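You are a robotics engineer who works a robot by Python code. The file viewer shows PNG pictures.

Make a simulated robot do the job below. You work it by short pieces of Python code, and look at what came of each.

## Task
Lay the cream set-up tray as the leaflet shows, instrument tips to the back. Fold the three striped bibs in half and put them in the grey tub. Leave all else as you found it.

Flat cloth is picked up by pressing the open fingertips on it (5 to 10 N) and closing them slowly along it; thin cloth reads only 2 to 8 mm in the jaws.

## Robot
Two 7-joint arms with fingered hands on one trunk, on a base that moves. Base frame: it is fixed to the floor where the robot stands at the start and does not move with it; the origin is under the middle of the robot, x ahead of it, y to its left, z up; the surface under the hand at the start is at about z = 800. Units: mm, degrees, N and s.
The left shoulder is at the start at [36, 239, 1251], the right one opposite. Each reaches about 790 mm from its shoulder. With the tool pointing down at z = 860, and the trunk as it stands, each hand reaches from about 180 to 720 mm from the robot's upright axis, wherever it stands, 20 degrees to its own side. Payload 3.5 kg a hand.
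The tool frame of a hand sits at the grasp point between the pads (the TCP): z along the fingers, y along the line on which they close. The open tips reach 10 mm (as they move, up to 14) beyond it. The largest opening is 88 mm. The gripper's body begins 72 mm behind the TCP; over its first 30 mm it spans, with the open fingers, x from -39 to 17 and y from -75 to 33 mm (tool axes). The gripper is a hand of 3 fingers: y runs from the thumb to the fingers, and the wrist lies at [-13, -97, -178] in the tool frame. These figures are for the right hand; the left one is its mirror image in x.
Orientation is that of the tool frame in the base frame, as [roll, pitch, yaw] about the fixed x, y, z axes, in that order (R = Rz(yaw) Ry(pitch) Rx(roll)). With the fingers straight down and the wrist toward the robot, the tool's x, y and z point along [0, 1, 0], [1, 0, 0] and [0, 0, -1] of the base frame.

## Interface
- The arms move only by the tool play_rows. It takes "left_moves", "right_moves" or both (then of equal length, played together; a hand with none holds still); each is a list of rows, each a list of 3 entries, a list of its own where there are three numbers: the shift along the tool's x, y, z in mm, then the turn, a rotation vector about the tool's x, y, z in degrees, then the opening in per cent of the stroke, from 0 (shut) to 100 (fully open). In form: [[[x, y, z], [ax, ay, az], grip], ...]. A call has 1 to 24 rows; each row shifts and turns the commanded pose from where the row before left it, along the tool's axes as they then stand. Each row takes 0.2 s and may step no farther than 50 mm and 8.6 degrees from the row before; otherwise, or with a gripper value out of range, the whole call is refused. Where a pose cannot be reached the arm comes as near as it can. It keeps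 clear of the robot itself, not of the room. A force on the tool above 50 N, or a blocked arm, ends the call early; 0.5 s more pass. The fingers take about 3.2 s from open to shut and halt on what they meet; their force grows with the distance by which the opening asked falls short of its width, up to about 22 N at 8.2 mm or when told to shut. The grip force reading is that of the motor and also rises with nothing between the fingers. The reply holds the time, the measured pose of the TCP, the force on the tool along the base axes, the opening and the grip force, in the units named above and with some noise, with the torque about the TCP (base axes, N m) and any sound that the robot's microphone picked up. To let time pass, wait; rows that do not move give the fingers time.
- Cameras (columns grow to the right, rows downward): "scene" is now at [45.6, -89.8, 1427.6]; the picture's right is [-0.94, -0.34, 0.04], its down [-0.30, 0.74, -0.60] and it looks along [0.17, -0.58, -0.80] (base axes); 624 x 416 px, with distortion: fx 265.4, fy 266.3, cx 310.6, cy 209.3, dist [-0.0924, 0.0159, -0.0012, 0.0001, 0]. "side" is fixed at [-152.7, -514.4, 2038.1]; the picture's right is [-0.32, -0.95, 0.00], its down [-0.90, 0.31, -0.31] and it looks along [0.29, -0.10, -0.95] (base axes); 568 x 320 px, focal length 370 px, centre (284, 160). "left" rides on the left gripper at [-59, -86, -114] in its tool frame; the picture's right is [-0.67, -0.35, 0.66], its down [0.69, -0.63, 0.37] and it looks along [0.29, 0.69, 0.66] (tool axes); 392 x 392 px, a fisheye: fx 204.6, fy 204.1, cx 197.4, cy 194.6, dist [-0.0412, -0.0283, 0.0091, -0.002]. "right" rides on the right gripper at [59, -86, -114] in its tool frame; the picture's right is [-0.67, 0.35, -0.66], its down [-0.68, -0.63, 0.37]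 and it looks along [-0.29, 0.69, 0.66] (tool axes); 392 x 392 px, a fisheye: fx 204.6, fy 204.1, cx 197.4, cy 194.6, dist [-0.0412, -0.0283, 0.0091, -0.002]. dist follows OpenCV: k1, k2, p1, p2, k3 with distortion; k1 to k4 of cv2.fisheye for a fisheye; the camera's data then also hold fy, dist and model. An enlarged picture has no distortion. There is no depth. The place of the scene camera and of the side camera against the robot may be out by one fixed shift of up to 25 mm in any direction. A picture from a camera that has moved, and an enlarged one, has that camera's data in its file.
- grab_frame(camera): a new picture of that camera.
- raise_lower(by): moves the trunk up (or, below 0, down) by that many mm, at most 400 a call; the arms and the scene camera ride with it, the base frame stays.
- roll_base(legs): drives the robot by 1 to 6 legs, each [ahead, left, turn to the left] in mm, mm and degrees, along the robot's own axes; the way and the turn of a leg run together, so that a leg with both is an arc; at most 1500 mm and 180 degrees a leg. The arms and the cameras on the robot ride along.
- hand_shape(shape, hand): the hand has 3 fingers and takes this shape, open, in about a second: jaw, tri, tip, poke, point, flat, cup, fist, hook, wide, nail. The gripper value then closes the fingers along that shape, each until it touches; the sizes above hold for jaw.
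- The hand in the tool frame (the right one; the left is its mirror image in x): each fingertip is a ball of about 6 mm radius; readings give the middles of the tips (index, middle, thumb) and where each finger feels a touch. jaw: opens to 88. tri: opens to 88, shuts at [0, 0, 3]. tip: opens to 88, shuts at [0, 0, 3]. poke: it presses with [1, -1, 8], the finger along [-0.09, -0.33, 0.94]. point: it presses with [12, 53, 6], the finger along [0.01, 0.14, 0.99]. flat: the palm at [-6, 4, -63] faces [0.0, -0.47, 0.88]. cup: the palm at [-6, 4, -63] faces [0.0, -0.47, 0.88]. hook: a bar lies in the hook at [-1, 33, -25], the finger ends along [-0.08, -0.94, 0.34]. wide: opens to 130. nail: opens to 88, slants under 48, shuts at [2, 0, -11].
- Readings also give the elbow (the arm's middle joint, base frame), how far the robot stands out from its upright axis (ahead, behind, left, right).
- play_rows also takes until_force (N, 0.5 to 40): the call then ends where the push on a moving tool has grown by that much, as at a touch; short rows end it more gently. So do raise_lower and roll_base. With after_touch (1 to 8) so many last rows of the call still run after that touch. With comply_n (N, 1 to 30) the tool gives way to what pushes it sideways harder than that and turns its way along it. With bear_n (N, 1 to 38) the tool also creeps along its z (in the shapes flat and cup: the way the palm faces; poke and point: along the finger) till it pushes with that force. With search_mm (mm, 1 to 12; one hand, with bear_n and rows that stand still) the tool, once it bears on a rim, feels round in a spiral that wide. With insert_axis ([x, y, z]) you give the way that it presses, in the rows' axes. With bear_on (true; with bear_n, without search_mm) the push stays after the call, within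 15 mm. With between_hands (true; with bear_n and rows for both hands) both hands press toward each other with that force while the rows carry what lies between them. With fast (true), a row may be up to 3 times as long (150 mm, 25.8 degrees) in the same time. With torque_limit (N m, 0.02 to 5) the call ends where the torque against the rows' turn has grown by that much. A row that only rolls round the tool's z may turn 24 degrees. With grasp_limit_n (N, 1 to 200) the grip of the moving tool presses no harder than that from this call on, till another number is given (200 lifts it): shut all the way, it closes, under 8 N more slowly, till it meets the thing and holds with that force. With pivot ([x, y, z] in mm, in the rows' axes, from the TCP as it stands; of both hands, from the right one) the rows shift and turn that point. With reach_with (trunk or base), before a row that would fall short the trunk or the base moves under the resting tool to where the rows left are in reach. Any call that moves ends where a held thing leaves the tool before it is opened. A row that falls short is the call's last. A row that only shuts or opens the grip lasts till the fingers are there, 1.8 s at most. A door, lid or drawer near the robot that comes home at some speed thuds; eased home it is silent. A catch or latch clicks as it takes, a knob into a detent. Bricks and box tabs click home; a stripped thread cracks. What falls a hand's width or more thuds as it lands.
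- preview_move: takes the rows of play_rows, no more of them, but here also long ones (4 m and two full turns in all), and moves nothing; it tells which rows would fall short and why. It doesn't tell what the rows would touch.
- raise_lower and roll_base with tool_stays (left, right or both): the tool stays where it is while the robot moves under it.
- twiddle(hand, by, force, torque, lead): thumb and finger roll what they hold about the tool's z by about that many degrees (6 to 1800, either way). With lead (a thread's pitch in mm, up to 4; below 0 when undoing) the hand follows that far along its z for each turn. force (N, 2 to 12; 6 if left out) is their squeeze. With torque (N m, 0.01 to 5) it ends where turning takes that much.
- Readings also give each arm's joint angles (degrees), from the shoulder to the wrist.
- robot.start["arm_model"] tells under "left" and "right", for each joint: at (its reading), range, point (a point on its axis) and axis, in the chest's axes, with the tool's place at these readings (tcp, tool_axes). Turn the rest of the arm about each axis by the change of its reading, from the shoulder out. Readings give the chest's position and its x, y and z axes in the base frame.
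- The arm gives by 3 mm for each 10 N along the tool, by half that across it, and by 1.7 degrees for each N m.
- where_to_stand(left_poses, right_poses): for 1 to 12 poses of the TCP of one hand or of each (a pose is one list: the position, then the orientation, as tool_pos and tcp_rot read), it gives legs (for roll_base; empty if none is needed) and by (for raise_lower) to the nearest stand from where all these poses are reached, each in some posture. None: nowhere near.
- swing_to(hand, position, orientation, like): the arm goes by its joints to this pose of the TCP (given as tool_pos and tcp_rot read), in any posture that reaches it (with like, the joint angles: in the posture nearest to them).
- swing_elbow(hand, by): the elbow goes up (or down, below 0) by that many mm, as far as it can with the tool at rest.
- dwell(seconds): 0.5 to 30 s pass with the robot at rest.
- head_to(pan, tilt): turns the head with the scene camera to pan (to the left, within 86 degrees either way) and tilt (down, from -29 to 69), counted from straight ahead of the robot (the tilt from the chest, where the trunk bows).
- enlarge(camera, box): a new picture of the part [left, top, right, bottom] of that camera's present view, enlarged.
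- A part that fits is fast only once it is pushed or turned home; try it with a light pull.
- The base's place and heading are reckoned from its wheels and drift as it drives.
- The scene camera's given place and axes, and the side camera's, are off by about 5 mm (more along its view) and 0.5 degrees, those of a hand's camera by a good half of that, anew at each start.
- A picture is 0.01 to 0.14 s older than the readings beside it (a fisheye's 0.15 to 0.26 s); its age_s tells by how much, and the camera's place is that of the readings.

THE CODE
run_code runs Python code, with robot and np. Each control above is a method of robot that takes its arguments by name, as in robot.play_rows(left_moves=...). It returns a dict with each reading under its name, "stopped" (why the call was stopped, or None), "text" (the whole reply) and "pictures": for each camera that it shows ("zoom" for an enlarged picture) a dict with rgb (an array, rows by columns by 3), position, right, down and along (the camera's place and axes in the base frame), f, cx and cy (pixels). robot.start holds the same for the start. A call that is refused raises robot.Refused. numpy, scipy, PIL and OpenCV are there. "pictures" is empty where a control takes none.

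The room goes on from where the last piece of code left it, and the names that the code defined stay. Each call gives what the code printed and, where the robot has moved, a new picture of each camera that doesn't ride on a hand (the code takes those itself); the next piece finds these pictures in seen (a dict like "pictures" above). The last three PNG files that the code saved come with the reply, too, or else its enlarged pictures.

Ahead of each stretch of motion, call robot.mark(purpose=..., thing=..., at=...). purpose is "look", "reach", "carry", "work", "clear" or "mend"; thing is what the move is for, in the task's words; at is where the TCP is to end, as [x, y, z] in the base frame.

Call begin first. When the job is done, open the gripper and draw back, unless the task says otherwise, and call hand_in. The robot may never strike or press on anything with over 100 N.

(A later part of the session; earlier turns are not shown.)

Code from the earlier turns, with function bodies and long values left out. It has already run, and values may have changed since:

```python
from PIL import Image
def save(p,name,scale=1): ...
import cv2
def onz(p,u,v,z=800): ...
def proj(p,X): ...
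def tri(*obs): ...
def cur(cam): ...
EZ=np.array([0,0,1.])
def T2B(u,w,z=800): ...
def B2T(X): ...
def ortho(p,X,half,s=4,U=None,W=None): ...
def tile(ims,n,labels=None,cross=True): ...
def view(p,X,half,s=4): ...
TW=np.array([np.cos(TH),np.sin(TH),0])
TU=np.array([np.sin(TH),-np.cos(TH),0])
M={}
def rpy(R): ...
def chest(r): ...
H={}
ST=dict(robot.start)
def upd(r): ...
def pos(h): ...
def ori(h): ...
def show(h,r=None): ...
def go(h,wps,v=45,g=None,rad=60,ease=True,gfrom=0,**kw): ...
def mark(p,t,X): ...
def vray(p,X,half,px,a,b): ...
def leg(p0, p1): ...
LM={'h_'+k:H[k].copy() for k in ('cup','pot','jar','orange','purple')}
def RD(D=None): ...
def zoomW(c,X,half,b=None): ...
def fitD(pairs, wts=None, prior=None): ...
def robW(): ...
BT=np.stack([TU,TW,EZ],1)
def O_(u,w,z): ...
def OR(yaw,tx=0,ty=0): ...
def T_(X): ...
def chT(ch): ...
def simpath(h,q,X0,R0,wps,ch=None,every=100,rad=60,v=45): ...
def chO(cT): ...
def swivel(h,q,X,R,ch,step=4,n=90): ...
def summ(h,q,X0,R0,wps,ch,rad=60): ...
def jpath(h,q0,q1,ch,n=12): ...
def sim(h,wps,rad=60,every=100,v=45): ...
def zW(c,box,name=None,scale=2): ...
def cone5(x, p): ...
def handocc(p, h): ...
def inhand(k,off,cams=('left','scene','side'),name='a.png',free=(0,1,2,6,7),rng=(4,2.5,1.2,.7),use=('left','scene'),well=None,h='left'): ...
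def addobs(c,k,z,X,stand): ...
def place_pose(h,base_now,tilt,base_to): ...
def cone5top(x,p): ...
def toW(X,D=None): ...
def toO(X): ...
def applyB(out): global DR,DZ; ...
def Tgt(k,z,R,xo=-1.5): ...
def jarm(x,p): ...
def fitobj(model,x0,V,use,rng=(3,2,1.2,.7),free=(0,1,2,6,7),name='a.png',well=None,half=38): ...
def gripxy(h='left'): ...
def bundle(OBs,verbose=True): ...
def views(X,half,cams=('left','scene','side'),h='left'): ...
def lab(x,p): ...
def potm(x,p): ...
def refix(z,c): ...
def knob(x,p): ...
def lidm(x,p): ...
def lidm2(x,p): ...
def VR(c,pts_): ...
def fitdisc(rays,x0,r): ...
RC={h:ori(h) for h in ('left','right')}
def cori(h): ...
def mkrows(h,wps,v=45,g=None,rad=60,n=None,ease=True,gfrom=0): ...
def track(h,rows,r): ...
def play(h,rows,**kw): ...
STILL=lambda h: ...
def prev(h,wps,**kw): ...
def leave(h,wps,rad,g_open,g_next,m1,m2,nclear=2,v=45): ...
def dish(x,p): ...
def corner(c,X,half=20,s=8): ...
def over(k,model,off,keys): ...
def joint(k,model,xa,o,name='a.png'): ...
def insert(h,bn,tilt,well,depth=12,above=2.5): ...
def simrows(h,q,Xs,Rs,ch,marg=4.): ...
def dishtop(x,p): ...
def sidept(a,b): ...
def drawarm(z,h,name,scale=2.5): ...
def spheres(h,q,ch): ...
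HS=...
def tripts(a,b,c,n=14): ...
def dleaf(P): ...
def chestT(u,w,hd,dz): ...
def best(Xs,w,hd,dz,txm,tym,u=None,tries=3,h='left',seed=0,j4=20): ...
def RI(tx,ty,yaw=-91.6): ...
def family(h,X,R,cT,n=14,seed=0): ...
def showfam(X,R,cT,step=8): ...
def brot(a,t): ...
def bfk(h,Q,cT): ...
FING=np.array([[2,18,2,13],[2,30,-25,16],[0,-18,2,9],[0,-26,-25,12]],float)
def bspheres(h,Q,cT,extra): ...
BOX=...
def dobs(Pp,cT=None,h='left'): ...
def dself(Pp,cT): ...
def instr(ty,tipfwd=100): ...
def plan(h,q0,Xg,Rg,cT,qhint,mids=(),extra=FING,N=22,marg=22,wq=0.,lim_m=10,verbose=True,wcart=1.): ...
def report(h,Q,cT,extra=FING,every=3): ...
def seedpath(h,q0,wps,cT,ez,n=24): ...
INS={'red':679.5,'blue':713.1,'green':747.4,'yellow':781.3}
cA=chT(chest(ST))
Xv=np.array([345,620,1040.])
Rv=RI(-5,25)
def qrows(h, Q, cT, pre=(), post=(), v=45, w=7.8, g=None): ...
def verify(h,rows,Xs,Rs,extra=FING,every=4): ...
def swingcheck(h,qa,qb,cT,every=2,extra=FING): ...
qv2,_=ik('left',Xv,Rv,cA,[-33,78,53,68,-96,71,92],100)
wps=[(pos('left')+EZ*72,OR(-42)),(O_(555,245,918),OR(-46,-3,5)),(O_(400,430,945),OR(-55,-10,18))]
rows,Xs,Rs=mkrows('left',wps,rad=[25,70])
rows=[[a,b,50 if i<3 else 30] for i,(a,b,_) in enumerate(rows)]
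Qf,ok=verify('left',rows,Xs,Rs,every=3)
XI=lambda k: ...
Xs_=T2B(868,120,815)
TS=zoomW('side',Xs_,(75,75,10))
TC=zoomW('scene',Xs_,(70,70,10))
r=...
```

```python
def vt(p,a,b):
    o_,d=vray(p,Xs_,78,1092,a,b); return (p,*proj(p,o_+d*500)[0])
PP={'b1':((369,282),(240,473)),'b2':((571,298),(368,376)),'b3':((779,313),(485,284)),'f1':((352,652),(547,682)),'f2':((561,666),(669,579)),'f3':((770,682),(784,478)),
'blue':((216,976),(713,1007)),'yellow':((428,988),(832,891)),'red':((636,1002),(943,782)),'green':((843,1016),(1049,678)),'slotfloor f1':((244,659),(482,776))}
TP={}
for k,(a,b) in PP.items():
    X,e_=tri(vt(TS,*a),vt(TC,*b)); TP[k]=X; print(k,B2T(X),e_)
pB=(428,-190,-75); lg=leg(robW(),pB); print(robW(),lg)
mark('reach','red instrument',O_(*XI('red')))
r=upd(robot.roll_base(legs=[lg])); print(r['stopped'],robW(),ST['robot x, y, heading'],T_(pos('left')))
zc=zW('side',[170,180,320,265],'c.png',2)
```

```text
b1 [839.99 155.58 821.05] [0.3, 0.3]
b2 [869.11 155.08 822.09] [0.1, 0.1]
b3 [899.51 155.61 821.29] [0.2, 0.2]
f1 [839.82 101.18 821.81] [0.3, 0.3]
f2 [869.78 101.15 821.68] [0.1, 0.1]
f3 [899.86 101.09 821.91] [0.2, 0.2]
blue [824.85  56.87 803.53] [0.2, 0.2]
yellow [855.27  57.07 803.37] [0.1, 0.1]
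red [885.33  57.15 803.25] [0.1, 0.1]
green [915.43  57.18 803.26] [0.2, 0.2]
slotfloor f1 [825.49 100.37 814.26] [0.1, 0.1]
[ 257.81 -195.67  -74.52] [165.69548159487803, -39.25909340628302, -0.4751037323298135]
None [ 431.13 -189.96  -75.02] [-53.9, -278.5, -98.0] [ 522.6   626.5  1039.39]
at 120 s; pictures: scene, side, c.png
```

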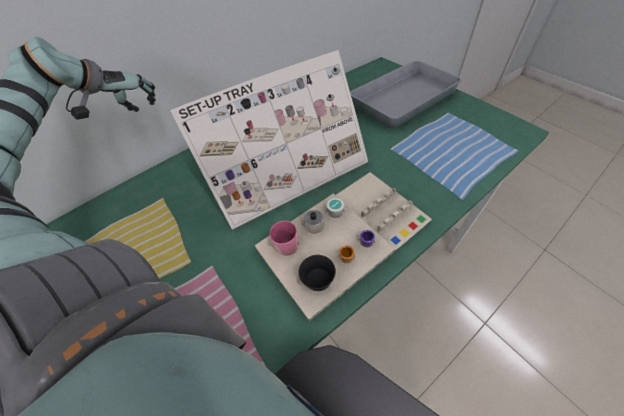

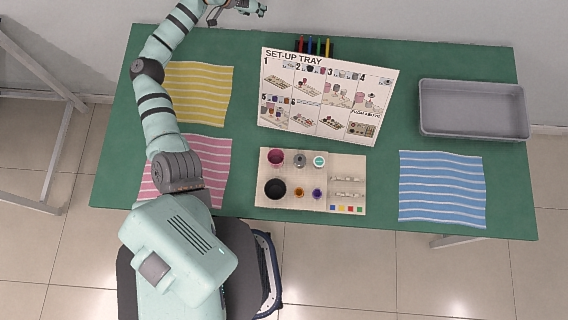

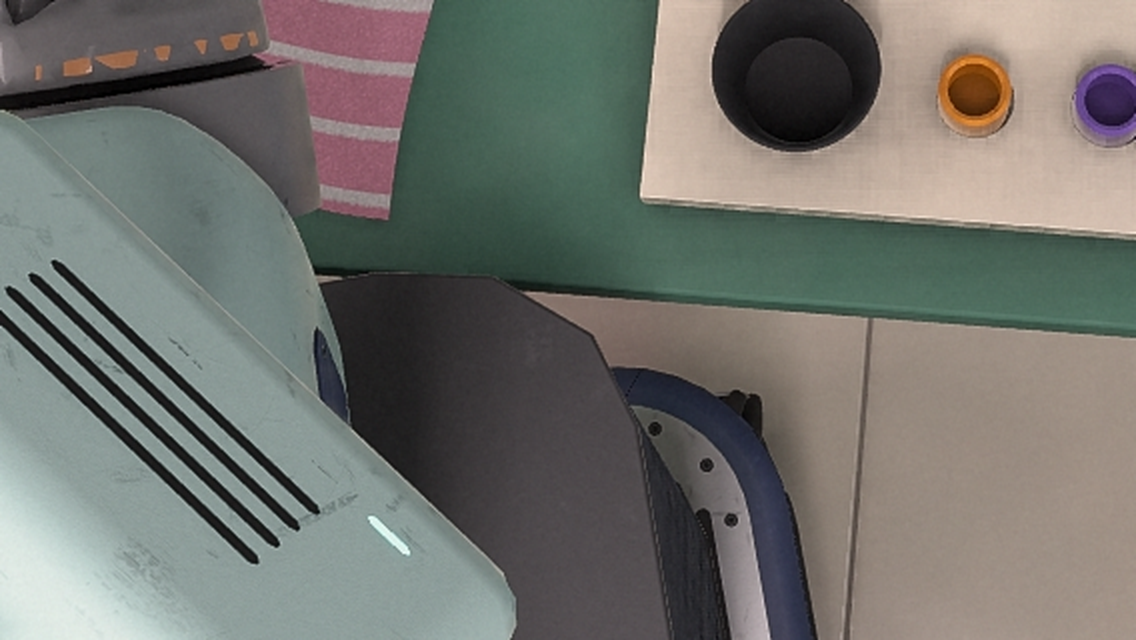

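```python
gp=[B2T(onz(zc,a/2,b/2,906.7)) for a,b in [(370,274),(495,277),(592,335)]]; print(gp)
if max(g[1] for g in gp)<-8:
    r=upd(robot.raise_lower(by=-135)); show('left',r); print(ST['chest axes'],ST['trunk travel left (down, up)'],ST['stands out'],ST['right_tool_pos'],ST['right_force'],ST['robot x, y, heading'])
    print(chT(chest(ST))[0],T_(pos('left')),T_(ST['left_elbow']))
```

```text
[array([466.67, -16.73, 906.7 ]), array([517.44, -14.08, 906.7 ]), array([559.18, -34.37, 906.7 ])]
left t 122.7 stop None pos [ 662.7 -679.3  906.1] rot [174.2, -24.8, -22.4] F [-0.2, 0.9, -1.0] gap 27.0 gf 0.1 q [-46.5, 73.2, 69.1, 72.2, -82.2, 68.7, 87.4] elbow [465.0, -336.0, 1025.0] chest [-63.2, -340.6, 1019.4]
[[-0.1284, -0.9423, -0.3093], [0.9909, -0.1348, -0.0007], [-0.041, -0.3065, 0.951]] [-108.0, 347.0] [350.0, 260.0, 790.0, 550.0] [-551.4, -391.8, 700.1] [0.4, -1.0, -1.3] [-53.8, -278.4, -98.0]
[ 491.94 -174.29 1018.99] [520.43 626.24 905.69] [ 281.53  310.22 1024.59]
at 123 s; pictures: scene, side
```

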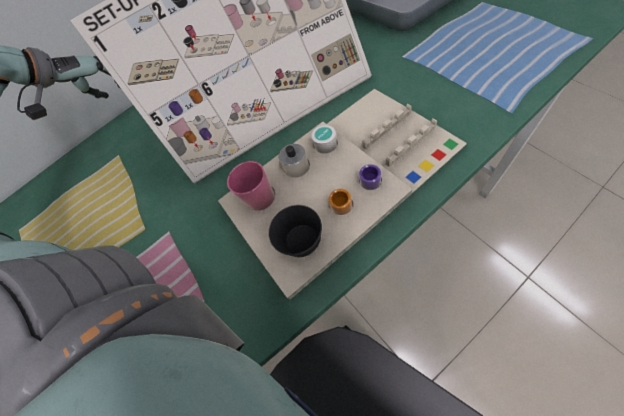

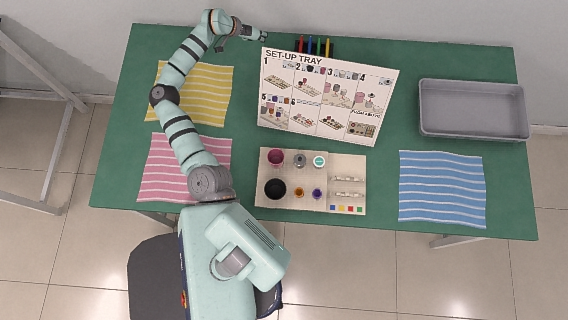

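```python
import inspect
P={c:cur(c) for c in('scene','side','left')}
save(P['scene'],'a.png',2); save(P['side'],'b.png',2); save(P['left'],'c.png',2)
print({k:v for k,v in ST.items() if k!='text'})
```

```text
,
        [148, 150, 154],
        [149, 151, 154],
        ...,
        [140, 140, 145],
        [140, 141, 146],
        [138, 139, 145]],

       ...,

       [[116, 132, 134],
        [118, 134, 136],
        [117, 134, 135],
        ...,
        [191, 206, 209],
        [192, 207, 209],
        [193, 207, 209]],

       [[116, 133, 134],
        [118, 135, 136],
        [116, 134, 136],
        ...,
        [190, 205, 208],
        [192, 207, 210],
        [193, 207, 209]],

       [[117, 134, 134],
        [116, 133, 135],
        [116, 134, 136],
        ...,
        [192, 207, 208],
        [193, 208, 210],
        [194, 210, 212]]], shape=(416, 624, 3), dtype=uint8)}, 'right': {'position': array([ 187.5, -333.7, 1069.5]), 'right': array([ 0.35, -0.67,  0.65]), 'down': array([-0.63, -0.69, -0.36]), 'along': array([ 0.69, -0.28, -0.66]), 'f': 204.6, 'cx': 197.4, 'cy': 194.6, 'fy': 204.1, 'dist': array([-0.04, -0.03,  0.01, -0.  ]), 'model': 'fisheye', 'age_s': 0.208, 'rgb': array([[[0, 0, 0],
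        [0, 0, 0],
        [0, 0, 0],
        ...,
        [0, 0, 0],
        [3, 2, 4],
        [4, 3, 6]],

       [[0, 0, 0],
        [2, 1, 0],
        [0, 0, 0],
        ...,
        [0, 0, 0],
        [1, 0, 2],
        [1, 1, 3]],

       [[1, 3, 0],
        [3, 2, 1],
        [2, 0, 2],
        ...,
        [0, 0, 0],
        [0, 0, 0],
        [0, 0, 3]],

       ...,

       [[0, 2, 1],
        [1, 2, 2],
        [0, 0, 0],
        ...,
        [2, 2, 2],
        [3, 2, 3],
        [0, 0, 0]],

       [[1, 2, 2],
        [3, 3, 3],
        [0, 0, 4],
        ...,
        [1, 1, 0],
        [3, 3, 2],
        [2, 0, 0]],

       [[1, 0, 0],
        [1, 0, 0],
        [0, 0, 2],
        ...,
        [2, 4, 0],
        [3, 2, 1],
        [4, 0, 3]]], shape=(392, 392, 3), dtype=uint8)}, 'left': {'position': array([ 357.1,  -87.4, 1124.5]), 'right': array([-0.35, -0.67, -0.66]), 'down': array([-0.63,  0.69, -0.36]), 'along': array([ 0.69,  0.29, -0.66]), 'f': 204.6, 'cx': 197.4, 'cy': 194.6, 'fy': 204.1, 'dist': array([-0.04, -0.03,  0.01, -0.  ]), 'model': 'fisheye', 'age_s': 0.23, 'rgb': array([[[1, 0, 1],
        [0, 0, 0],
        [1, 0, 0],
        ...,
        [1, 0, 0],
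        [0, 0, 0],
        [1, 1, 0]],

       [[1, 0, 0],
        [2, 0, 0],
        [1, 0, 0],
        ...,
        [1, 0, 0],
        [0, 0, 0],
        [0, 0, 0]],

       [[0, 0, 1],
        [1, 2, 1],
        [0, 0, 0],
        ...,
        [0, 0, 0],
        [0, 0, 0],
        [0, 0, 0]],

       ...,

       [[0, 0, 0],
        [0, 0, 0],
        [0, 0, 0],
        ...,
        [0, 0, 0],
        [2, 1, 0],
        [2, 0, 0]],

       [[0, 0, 0],
        [0, 0, 0],
        [0, 0, 0],
        ...,
        [1, 1, 1],
        [1, 1, 2],
        [0, 0, 0]],

       [[0, 0, 0],
        [0, 0, 2],
        [1, 1, 3],
        ...,
        [4, 3, 3],
        [0, 0, 0],
        [0, 1, 0]]], shape=(392, 392, 3), dtype=uint8)}, 'side': {'position': array([-152.7, -514.4, 2038.1]), 'right': array([-0.32, -0.95,  0.  ]), 'down': array([-0.9 ,  0.31, -0.31]), 'along': array([ 0.29, -0.1 , -0.95]), 'f': 369.5, 'cx': 284.0, 'cy': 160.0, 'age_s': 0.049, 'rgb': array([[[186, 177, 179],
        [186, 178, 178],
        [184, 176, 175],
        ...,
        [175, 169, 169],
        [172, 167, 168],
        [169, 164, 164]],

       [[182, 175, 176],
        [183, 176, 176],
        [184, 177, 176],
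        ...,
        [171, 166, 165],
        [172, 167, 168],
        [169, 164, 164]],

       [[181, 173, 174],
        [182, 175, 174],
        [183, 176, 175],
        ...,
        [171, 166, 166],
        [171, 166, 166],
        [169, 163, 164]],

       ...,

       [[210, 224, 220],
        [211, 226, 222],
        [210, 227, 221],
        ...,
        [169, 154, 143],
        [170, 156, 144],
        [169, 155, 141]],

       [[213, 228, 222],
        [212, 227, 222],
        [211, 227, 222],
        ...,
        [168, 153, 142],
        [172, 157, 145],
        [173, 159, 147]],

       [[213, 230, 223],
        [214, 229, 224],
        [211, 226, 221],
        ...,
        [168, 152, 142],
        [171, 156, 146],
        [174, 160, 148]]], shape=(320, 568, 3), dtype=uint8)}}, 'arm_model': {'left': {'at': [35.5, -10.08, -29.86, 104.94, 35.46, -135.86, 85.85], 'range': [[-66.0, 170.0], [-23.0, 147.0], [-147.0, 147.0], [2.0, 144.0], [-164.0, 164.0], [-164.0, 164.0], [-172.0, 172.0]], 'point': [[38.6, 175.4, 0.8], [50.2, 241.7, 4.2], [96.9, 221.3, -70.4], [222.4, 155.7, -229.1], [279.6, 94.8, -182.0], [361.3, -11.4, -41.1], [396.4, -11.5, -83.4]], 'axis': [[0.0002, -0.9559, -0.2937], [0.8135, -0.1706, 0.5559], [-0.517, 0.2255, 0.8258], [-0.6359, -0.7469, -0.1942], [-0.4203, 0.5462, -0.7245], [-0.9839, -0.0632, -0.1672], [-0.6391, 0.0013, 0.7691]], 'slides': [False, False, False, False, False, False, False], 'tcp': [466.5, -24.4, -214.1], 'tool_axes': [[-0.0003, 1.0, -0.0019], [0.9989, 0.0003, 0.0475], [0.0475, -0.0019, -0.9989]], 'A': array([[ 0.  , -0.96, -0.29],
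       [ 0.81, -0.17,  0.56],
       [-0.52,  0.23,  0.83],
       [-0.64, -0.75, -0.19],
       [-0.42,  0.55, -0.72],
       [-0.98, -0.06, -0.17],
       [-0.64,  0.  ,  0.77]]), 'P': array([[  38.6,  175.4,    0.8],
       [  50.2,  241.7,    4.2],
       [  96.9,  221.3,  -70.4],
       [ 222.4,  155.7, -229.1],
       [ 279.6,   94.8, -182. ],
       [ 361.3,  -11.4,  -41.1],
       [ 396.4,  -11.5,  -83.4]]), 'q0': array([  35.5 ,  -10.08,  -29.86,  104.94,   35.46, -135.86,   85.85]), 'lim': array([[ -66.,  170.],
       [ -23.,  147.],
       [-147.,  147.],
       [   2.,  144.],
       [-164.,  164.],
       [-164.,  164.],
       [-172.,  172.]]), 'R0': array([[-0.  ,  1.  ,  0.05],
       [ 1.  ,  0.  , -0.  ],
       [-0.  ,  0.05, -1.  ]])}, 'right': {'at': [-58.01, 94.82, 21.23, 137.81, 36.95, -41.17, 81.13], 'range': [[-66.0, 170.0], [-23.0, 147.0], [-147.0, 147.0], [2.0, 144.0], [-164.0, 164.0], [-164.0, 164.0], [-172.0, 172.0]], 'point': [[38.6, -170.7, 1.5], [21.7, -235.3, 10.5], [5.3, -322.6, 26.9], [-10.2, -533.6, 49.3], [64.4, -507.8, -5.2], [194.4, -401.7, -103.4], [229.4, -401.8, -145.8]], 'axis': [[-0.0004, -0.9548, 0.2973], [-0.5305, 0.2522, 0.8093], [-0.182, -0.9663, 0.1819], [0.5795, 0.044, 0.8138], [0.6683, 0.5457, -0.5055], [0.9781, -0.1321, 0.161], [0.6379, -0.0019, -0.7701]], 'slides': [False, False, False, False, False, False, False], 'tcp': [299.3, -389.5, -276.7], 'tool_axes': [[-0.0009, 1.0, -0.0032], [0.9989, 0.001, 0.046], [0.046, -0.0031, -0.9989]], 'A': array([[-0.  , -0.95,  0.3 ],
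       [-0.53,  0.25,  0.81],
       [-0.18, -0.97,  0.18],
       [ 0.58,  0.04,  0.81],
       [ 0.67,  0.55, -0.51],
       [ 0.98, -0.13,  0.16],
       [ 0.64, -0.  , -0.77]]), 'P': array([[  38.6, -170.7,    1.5],
       [  21.7, -235.3,   10.5],
       [   5.3, -322.6,   26.9],
       [ -10.2, -533.6,   49.3],
       [  64.4, -507.8,   -5.2],
       [ 194.4, -401.7, -103.4],
       [ 229.4, -401.8, -145.8]]), 'q0': array([-58.01,  94.82,  21.23, 137.81,  36.95, -41.17,  81.13]), 'lim': array([[ -66.,  170.],
       [ -23.,  147.],
       [-147.,  147.],
       [   2.,  144.],
       [-164.,  164.],
       [-164.,  164.],
       [-172.,  172.]]), 'R0': array([[-0.  ,  1.  ,  0.05],
       [ 1.  ,  0.  , -0.  ],
       [-0.  ,  0.05, -1.  ]])}}, "right joints allow a turn about the tool's z of": [0.0, -300.0], 'right_touch': [[5.1, 22.5, 2.4], None, [1.3, -28.3, 1.5]], 'right hand out of reach, approached as far as the arm can': 'row 7 (row 7: joint 1, 4 at its end (1 is at the shoulder); short by 32.0 mm and 4.0 degrees)', "left joints allow a turn about the tool's z of": [280.0, -200.0], 'left_mean force': [-0.5, 1.41, 1.0], 'left_touch': [[-3.8, 12.3, 2.2], [9.4, 14.3, 3.8], [1.5, -15.8, 1.9]], 'right_mean force': [1.07, -0.04, -0.52], 'stopped in row 5 (left hand)': "the force on the tool changed by as much as was asked; the commanded pose now lies on the row's line, as far along as the tool got"}
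at 123 s; pictures: a.png, b.png, c.png
```

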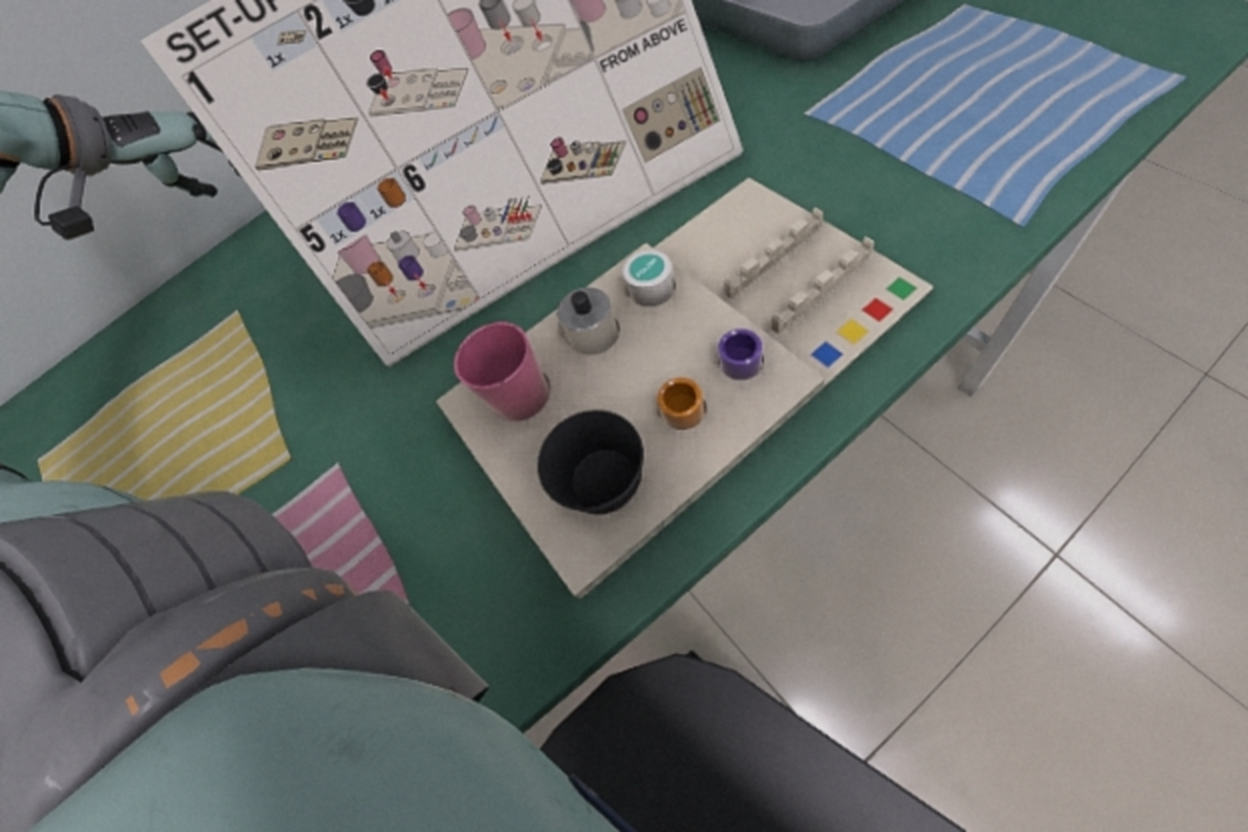

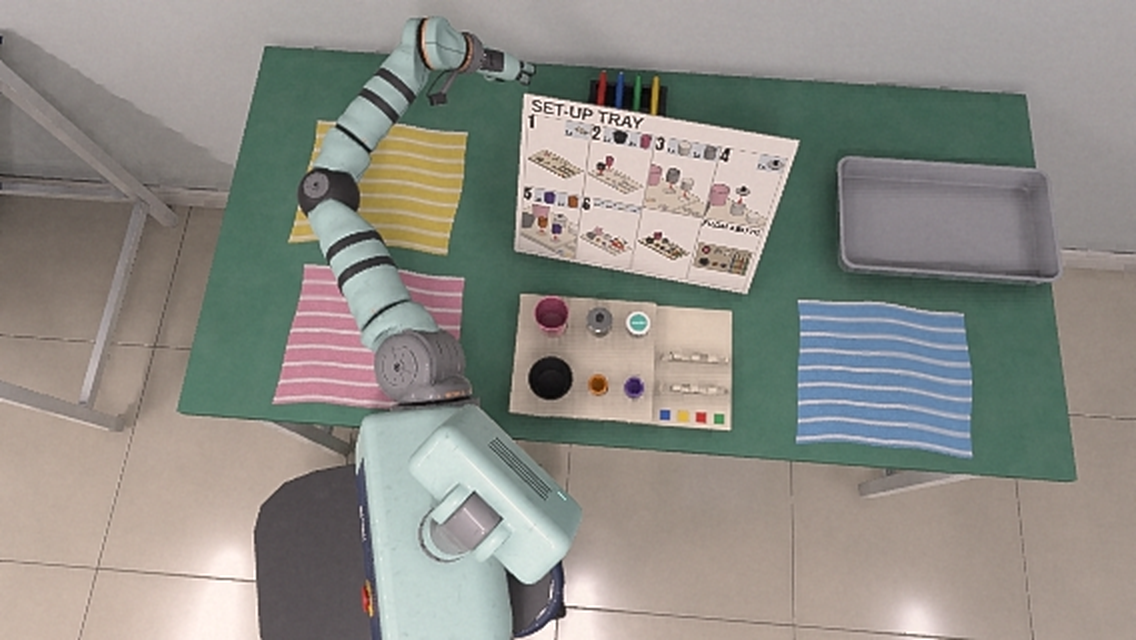

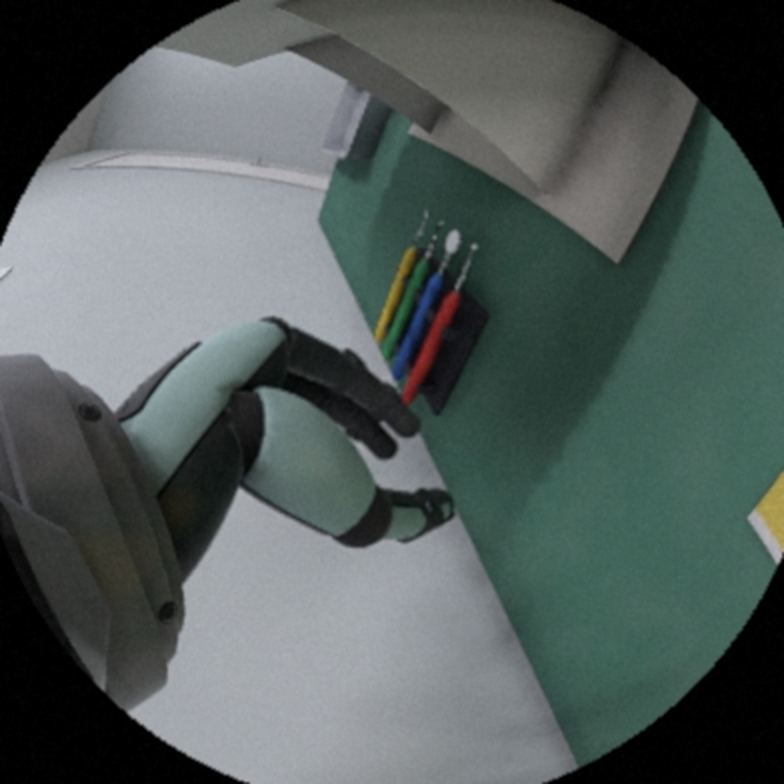

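```python
RC['left']=ori('left')
Xc=(TP['yellow']+TP['red'])/2
zs=zoomW('scene',Xc,65); zd=zoomW('side',Xc,65)
def blob(p,X,half=14,s=6):
    im=ortho(p,X,half,s).astype(float); n=im.shape[0]
    c=im[n//2-10:n//2+10,n//2-10:n//2+10].reshape(-1,3).mean(0)
    bg=np.median(np.r_[im[:4].reshape(-1,3),im[-4:].reshape(-1,3)],0)
    d=c-bg; a=((im-bg)@d)/(d@d); m=(a>.5).astype(np.uint8)
    k,lab=cv2.connectedComponents(m); m=lab==lab[n//2,n//2]
    yy,xx=np.nonzero(m); du=(xx.mean()+.5)/s-half; dw=half-(yy.mean()+.5)/s
    return np.array(X)+du*TU+dw*TW,(round(du,1),round(dw,1),round(m.sum()/s/s))
ims=[];lab=[]
for k in('blue','yellow','red','green'):
    for nm,z in(('scene',zs),('side',zd)):
        X,e=blob(z,TP[k]); print(k,nm,e); ims.append(ortho(z,TP[k],20,5)); lab.append(k+' '+nm)
tile(ims,4,lab).save('a.png')
print({k:B2T(v).round(1) for k,v in TP.items()})
print(list(LM.keys()))
```

```text
blue scene (np.float64(1.3), np.float64(1.6), 320)
blue side (np.float64(0.1), np.float64(-0.2), 319)
yellow scene (np.float64(1.2), np.float64(1.5), 325)
yellow side (np.float64(-0.1), np.float64(-0.3), 326)
red scene (np.float64(1.5), np.float64(1.5), 322)
red side (np.float64(0.0), np.float64(-0.4), 322)
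green scene (np.float64(1.5), np.float64(1.5), 323)
green side (np.float64(0.1), np.float64(-0.4), 326)
{'b1': array([840. , 155.6, 821. ]), 'b2': array([869.1, 155.1, 822.1]), 'b3': array([899.5, 155.6, 821.3]), 'f1': array([839.8, 101.2, 821.8]), 'f2': array([869.8, 101.2, 821.7]), 'f3': array([899.9, 101.1, 821.9]), 'blue': array([824.9,  56.9, 803.5]), 'yellow': array([855.3,  57.1, 803.4]), 'red': array([885.3,  57.1, 803.2]), 'green': array([915.4,  57.2, 803.3]), 'slotfloor f1': array([825.5, 100.4, 814.3])}
['h_cup', 'h_pot', 'h_jar', 'h_orange', 'h_purple', 'r_cup', 'r_pot', 'r_jar', 'r_orange', 'r_purple', 'g_jar', 'r_lid', 'i_purple', 'i_orange', 'c_pBR', 'c_yFR', 'c_pFR', 'c_trayFL']
at 123 s; pictures: a.png
```

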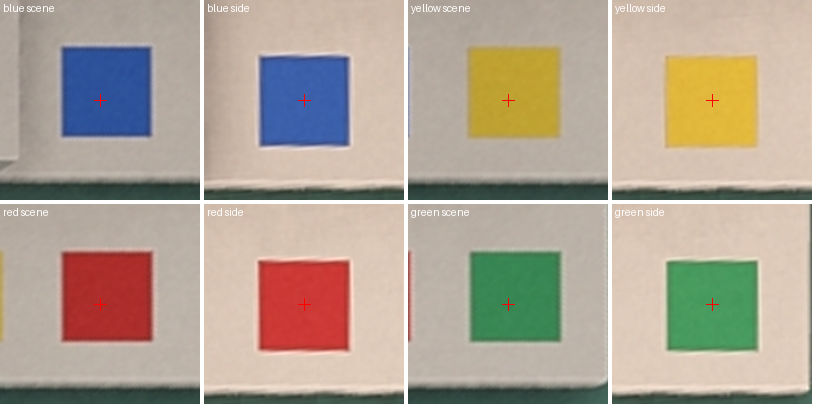

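```python
for k in('c_pBR','c_yFR','c_pFR','c_trayFL'): print(k,LM[k])
ims=[];lab=[]
bS=cur('scene'); bD=cur('side')
PTS={'pBR':(452,282,798.5),'yFR':(415,325,798.5),'yBR':(420,575,798.5),'bBL':(1050,268,798.5),'bFL':(1052,22,798.5),'bFR':(1338,22,798.5)}
ZZ={}
for k,x in PTS.items():
    for c,b in(('scene',bS),('side',bD)):
        z=zoomW(c,T2B(*x),40,b); ZZ[k,c]=z; ims.append(ortho(z,T2B(*x),30,4)); lab.append(k+' '+c)
tile(ims,4,lab).save('a.png')
zl=zoomW('left',T2B(730,640,818),95); save(zl,'b.png',2)
Image.fromarray(ortho(zl,T2B(730,640,818.5),(100,100),4)).save('c.png')
```

```text
c_pBR [ 364.17 -489.65  799.33    0.  ]
c_yFR [ 416.59 -471.17  799.27    0.  ]
c_pFR [ 133.09 -382.45  799.53    0.  ]
c_trayFL [ 103.86 -492.19  814.53    0.  ]
at 123 s; pictures: a.png, b.png, c.png
```

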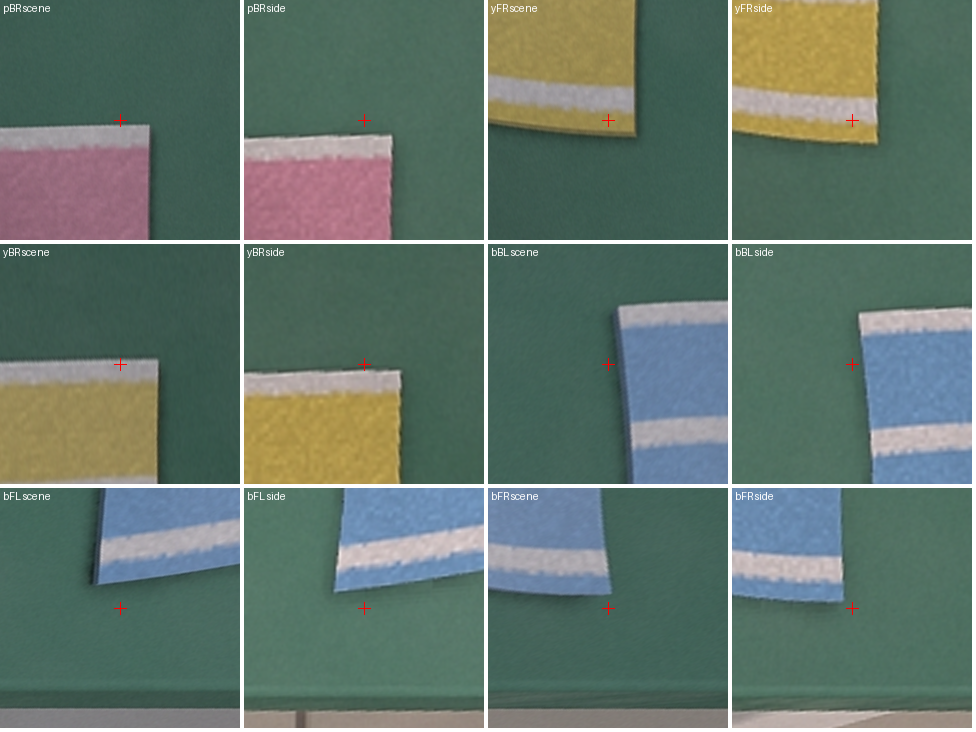

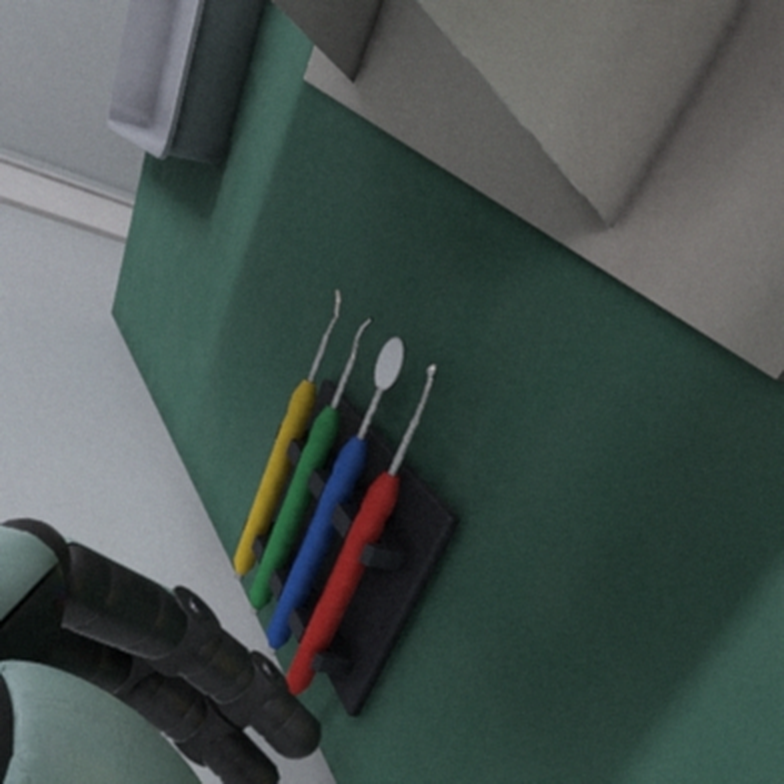

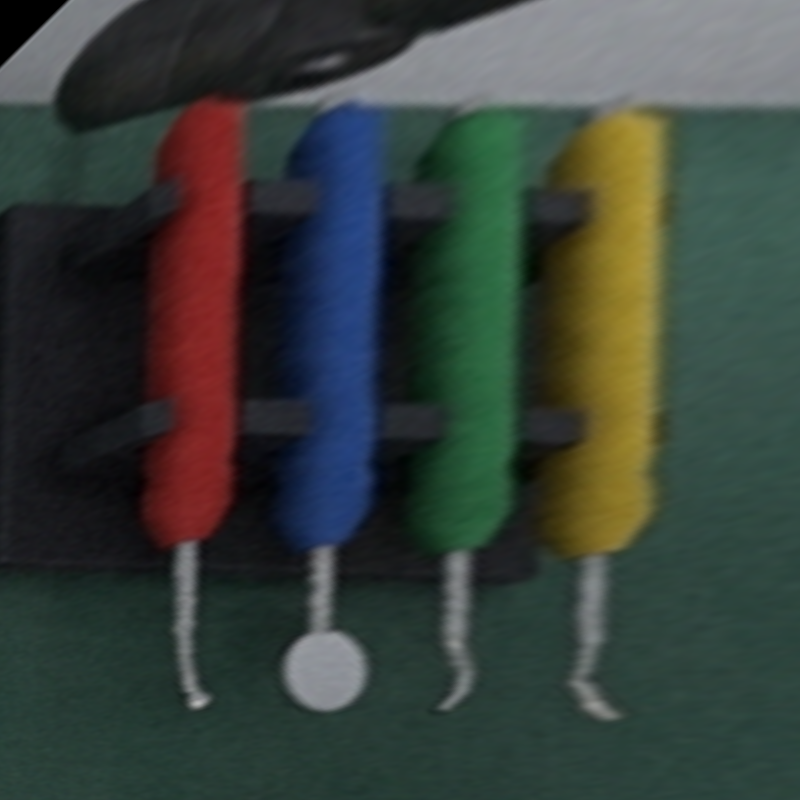

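```python
prs=[]
for x,d in [((459,278),(.5,2.5)),((421,319),(.5,2.5)),((429,573),(.25,2.75)),((1052,281),(.75,1.75)),((1045,26),(1.7,2.2)),((825,57),(1.2,1.8)),((855,57),(1.3,1.8)),((885,57),(1.5,1.9)),((915,57),(1.4,1.9))]:
    prs.append((T2B(x[0]+d[0],x[1]+d[1],800),T2B(*x,800)))
D,res=fitD(prs); print(D,res.round(1))
DR=D
zl=refix(zl,'left')
im=ortho(zl,T2B(730,640,818.5),(100,100),4)
im=im.copy()
for k,u in INS.items():
    pts=[(u+(w-658)*np.tan(np.radians(1.6)),w) for w in (560,601,632,658,686,712)]
    for a,b in pts: cv2.circle(im,(int((a-630)*4),int((740-b)*4)),2,(255,255,255),-1)
Image.fromarray(im).save('a.png')
cT=chT(chest(ST)); print(cT, robW(), T_(pos('left')))
print(BOX); print(HS)
```

```text
[-2.12  0.36 -0.2 ] [[ 0.6  0.3]
 [ 0.6  0.3]
 [ 0.9  0.4]
 [-0.3  0.4]
 [-0.2 -0.6]
 [-0.4 -0. ]
 [-0.4 -0.1]
 [-0.4 -0.3]
 [-0.4 -0.3]]
(array([ 490.9 , -176.39, 1018.99]), array([[ 0.92, -0.26,  0.3 ],
       [ 0.25,  0.96,  0.08],
       [-0.31, -0.  ,  0.95]])) [ 429.96 -192.    -75.03] [519.45 624.13 905.69]
[((563, 37, 790), (802, 251, 816)), ((802, 37, 790), (935, 251, 806)), ((810, 96, 790), (930, 160, 824)), ((650, 555, 790), (803, 715, 825)), ((563, 300, 790), (985, 526, 801)), ((1130, 330, 790), (1520, 590, 890))]
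[[   6.  -12.  -85.   34.]
 [  10.  -50. -120.   38.]
 [  12.  -75. -150.   44.]
 [ -63.  -92. -121.   20.]
 [ -25.  -85. -135.   14.]
 [   2.   22.  -55.   19.]
 [   0.  -36.  -55.   17.]]
at 123 s; pictures: a.png
```

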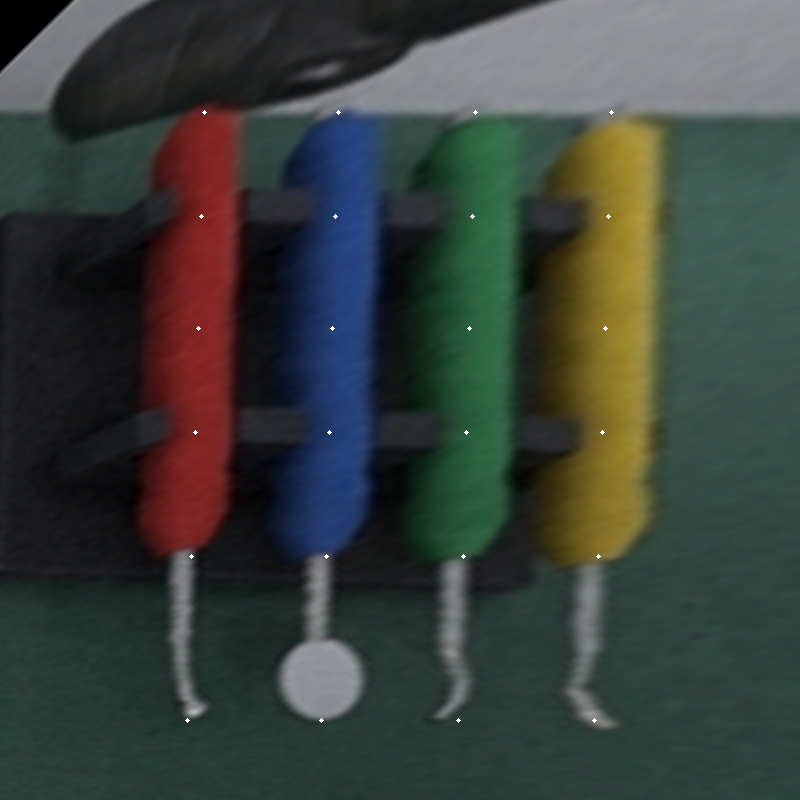

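```python
h='left'
OT=lambda R:RD().T@BT@R      # table axes -> told axes
TR=lambda R:BT.T@RD()@R
def simT(h,wps,rad=40,v=45,extra=FING,every=2,g=None,gfrom=0):
    w=[(O_(*x),OT(R)) for x,R in wps]; rows,Xs,Rs=mkrows(h,w,v,g,rad,gfrom=gfrom); Qf,ok=verify(h,rows,Xs,Rs,extra,every); return rows,Qf,ok
Rr_=RI(-5,25)
rows,Qf,ok=simT(h,[((665,645,880),Rr_),((678,654,846),Rr_)],g=24)
q=Qf[-1]
Xs=[O_(678,658,820)]; print(simrows(h,q,Xs,[OT(Rr_)],chest(ST)))
print(ST['left_fingertips'],ST['left_finger_gap'],ST['left_force'])
```

```text
6 rows
  0 tcp [538. 627. 902.] yaw -92 z [ 0.1  0.4 -0.9] q [-45.  75.  67.  73. -83.  66.  90.] E [ 287.  317. 1024.] clr 91(#24) self 336
  2 tcp [614. 638. 889.] yaw -92 z [ 0.1  0.4 -0.9] q [-36.  84.  55.  69. -81.  59.  98.] E [ 336.  342. 1029.] clr 54(#22) self 348
  4 tcp [672. 650. 859.] yaw -92 z [ 0.1  0.4 -0.9] q [-19.  93.  29.  61. -72.  50.  99.] E [ 389.  360. 1030.] clr 22(#22) self 351
  5 tcp [678. 654. 846.] yaw -92 z [ 0.1  0.4 -0.9] q [-13.  93.  22.  60. -70.  49.  98.] E [ 396.  362. 1025.] clr 9(#22) self 351
  min clearance 9 (knot 5, sphere 22), arm 42, self 336, joint margin 21, TCP way 162
  preview: in reach
[[ -6.26  90.6   15.02  57.97 -69.42  47.51  95.31]]
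[[-4.7, 18.6, 2.7], [10.0, 19.6, 4.1], [0.0, -20.0, 2.9]] 27.0 [-0.2, 0.9, -1.0]
at 123 s; pictures: scene, side
```

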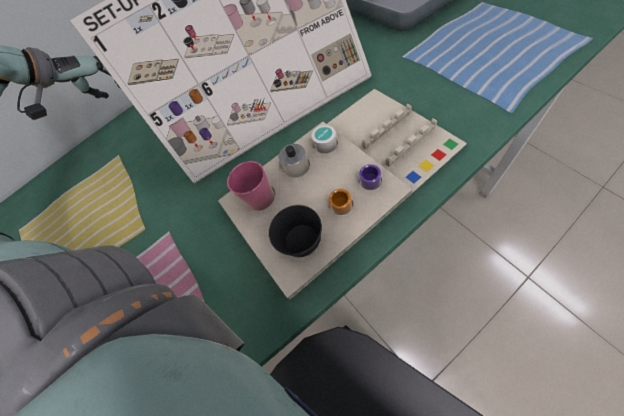

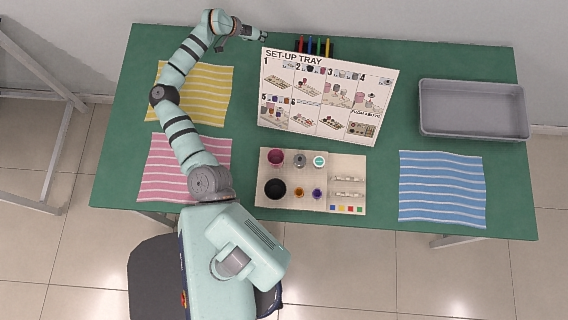

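```python
def clr(h,q,extra=FING):
    Pp,rad,X,R,_,_=bspheres(h,np.array([q],float),chT(chest(ST)),extra); return (dobs(Pp)-rad)[0].round()
print(clr(h,[-6.26,90.6,15.02,57.97,-69.42,47.51,95.31]))
mark('reach','red instrument',O_(679,658,820))
r=play(h,rows+[[[0,0,0],[0,0,0],24]])
print(T_(pos(h)))
zl=zoomW('left',T2B(700,650,825),70); save(zl,'b.png',2)
def insplot(z,z0=818.5,c=(730,640),half=(100,100),name='a.png'):
    im=ortho(z,T2B(*c,z0),half,4).copy()
    for k,u in INS.items():
        for w in (560,601,632,658,686,712):
            a=u+(w-658)*np.tan(np.radians(1.6)); cv2.circle(im,(int((a-c[0]+half[0])*4),int((c[1]+half[1]-w)*4)),2,(255,255,255),-1)
    Image.fromarray(im).save(name)
insplot(zl)
```

```text
[145. 155. 164. 168. 170. 167. 128. 105.  83.  63.  51.  51.  62.  73.  87.  39.  70.  96.  76. 106.  28.  26. -17.   5. -17.   3.]
left t 124.9 stop None pos [ 628.2 -836.4  845.5] rot [174.9, -24.9, -22.8] F [0.1, 0.6, 0.1] gap 22.1 gf 0.1 q [-12.6, 92.5, 22.4, 59.1, -70.4, 50.2, 96.3] elbow [466.0, -464.0, 1025.0] chest [-63.4, -341.8, 1019.3]
   {"left joints allow a turn about the tool's z of": [30.0, -20.0]}
[677.56 653.68 845.09]
at 125 s; pictures: scene, side, b.png, a.png
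```

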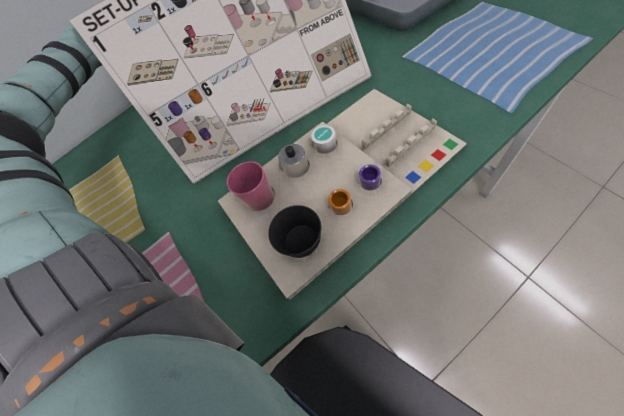

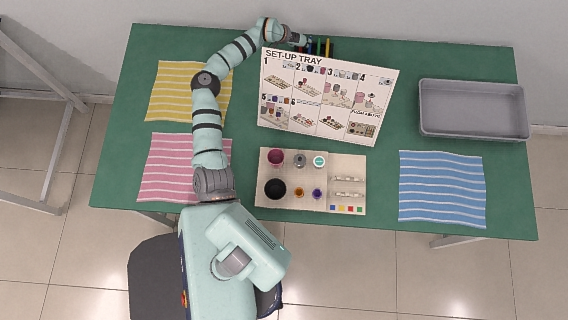

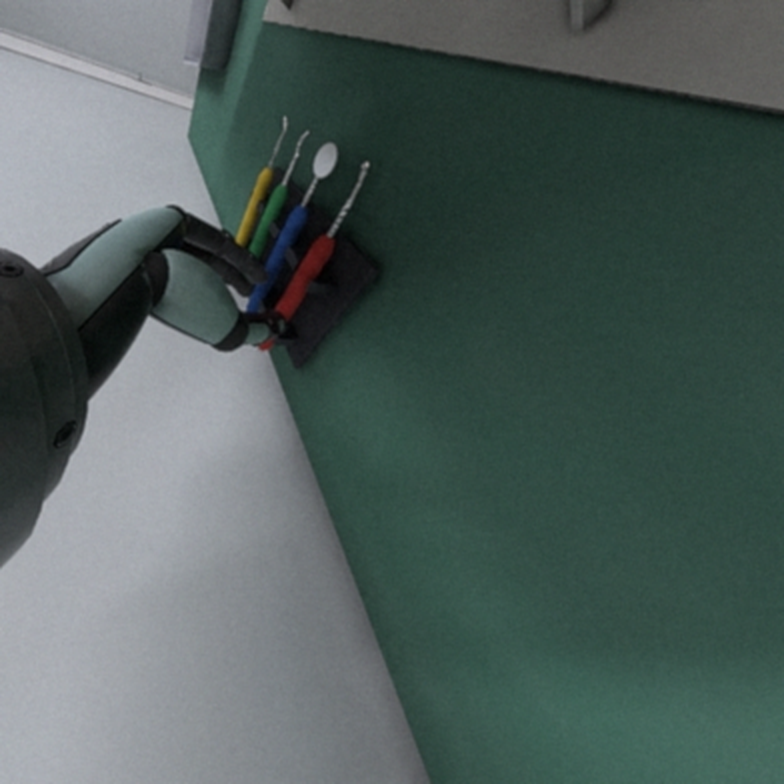

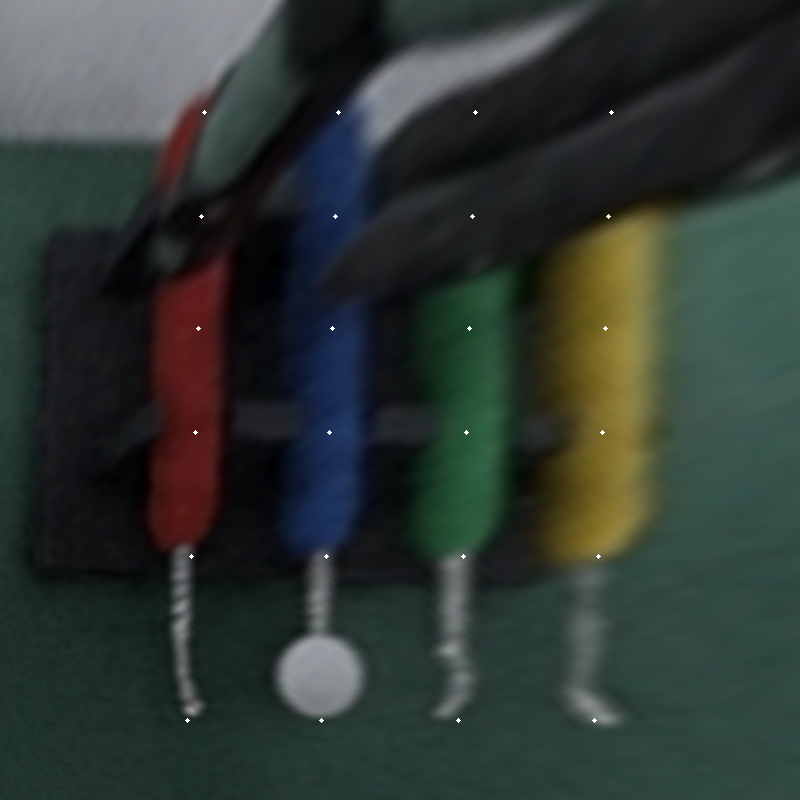

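```python
INS={k:u-2.2 for k,u in INS.items()}
Xg=np.array([INS['red'],656,818.5])
mark('reach','red instrument',O_(*Xg))
r=go(h,[(O_(*Xg),OT(Rr_))],v=14,until_force=7)
print(T_(pos(h)))
if not r['stopped']:
    r=play(h,[[[0,0,0],[0,0,0],0]],grasp_limit_n=8)
    print(ST['left_fingertips'],r.get('left_touch'),T_(pos(h)))
    zl=zW('left',[90,40,230,200],'b.png',2)
    insplot(zoomW('left',T2B(690,620,820),(40,60,5)))
```

```text
left t 126.5 stop None pos [ 629.9 -837.5  819.4] rot [174.3, -24.9, -22.1] F [-0.3, 1.4, 1.1] gap 22.2 gf 0.0 q [-7.3, 89.9, 16.7, 58.4, -70.1, 47.7, 95.4] elbow [466.0, -466.0, 1009.0] chest [-63.6, -341.3, 1019.4]
   {'left_touch': [None, [7.8, 33.1, -0.9], None], "left joints allow a turn about the tool's z of": [30.0, -20.0]}
[677.91 655.67 818.99]
left t 128.1 stop None pos [ 630.2 -837.3  818.2] rot [174.5, -24.9, -22.2] F [-0.7, 0.2, -0.7] gap 5.4 gf 5.5 q [-7.5, 89.9, 16.8, 58.4, -70.1, 47.7, 95.4] elbow [466.0, -466.0, 1009.0] chest [-63.3, -341.9, 1019.3]
   {'left_mean force': [-1.0, 0.49, -0.29], 'left_touch': [[-5.0, 4.5, -4.0], [10.0, 3.6, 0.9], [1.3, -6.5, -2.9]], 'right_mean force': [-0.16, -1.13, -0.8], "left joints allow a turn about the tool's z of": [30.0, -20.0]}
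[[-4.9, 2.6, 2.5], [9.1, 9.2, 1.5], [-0.3, -8.9, 2.4]] [[-5.0, 4.5, -4.0], [10.0, 3.6, 0.9], [1.3, -6.5, -2.9]] [677.61 655.87 817.79]
at 128 s; pictures: scene, side, b.png, a.png
```

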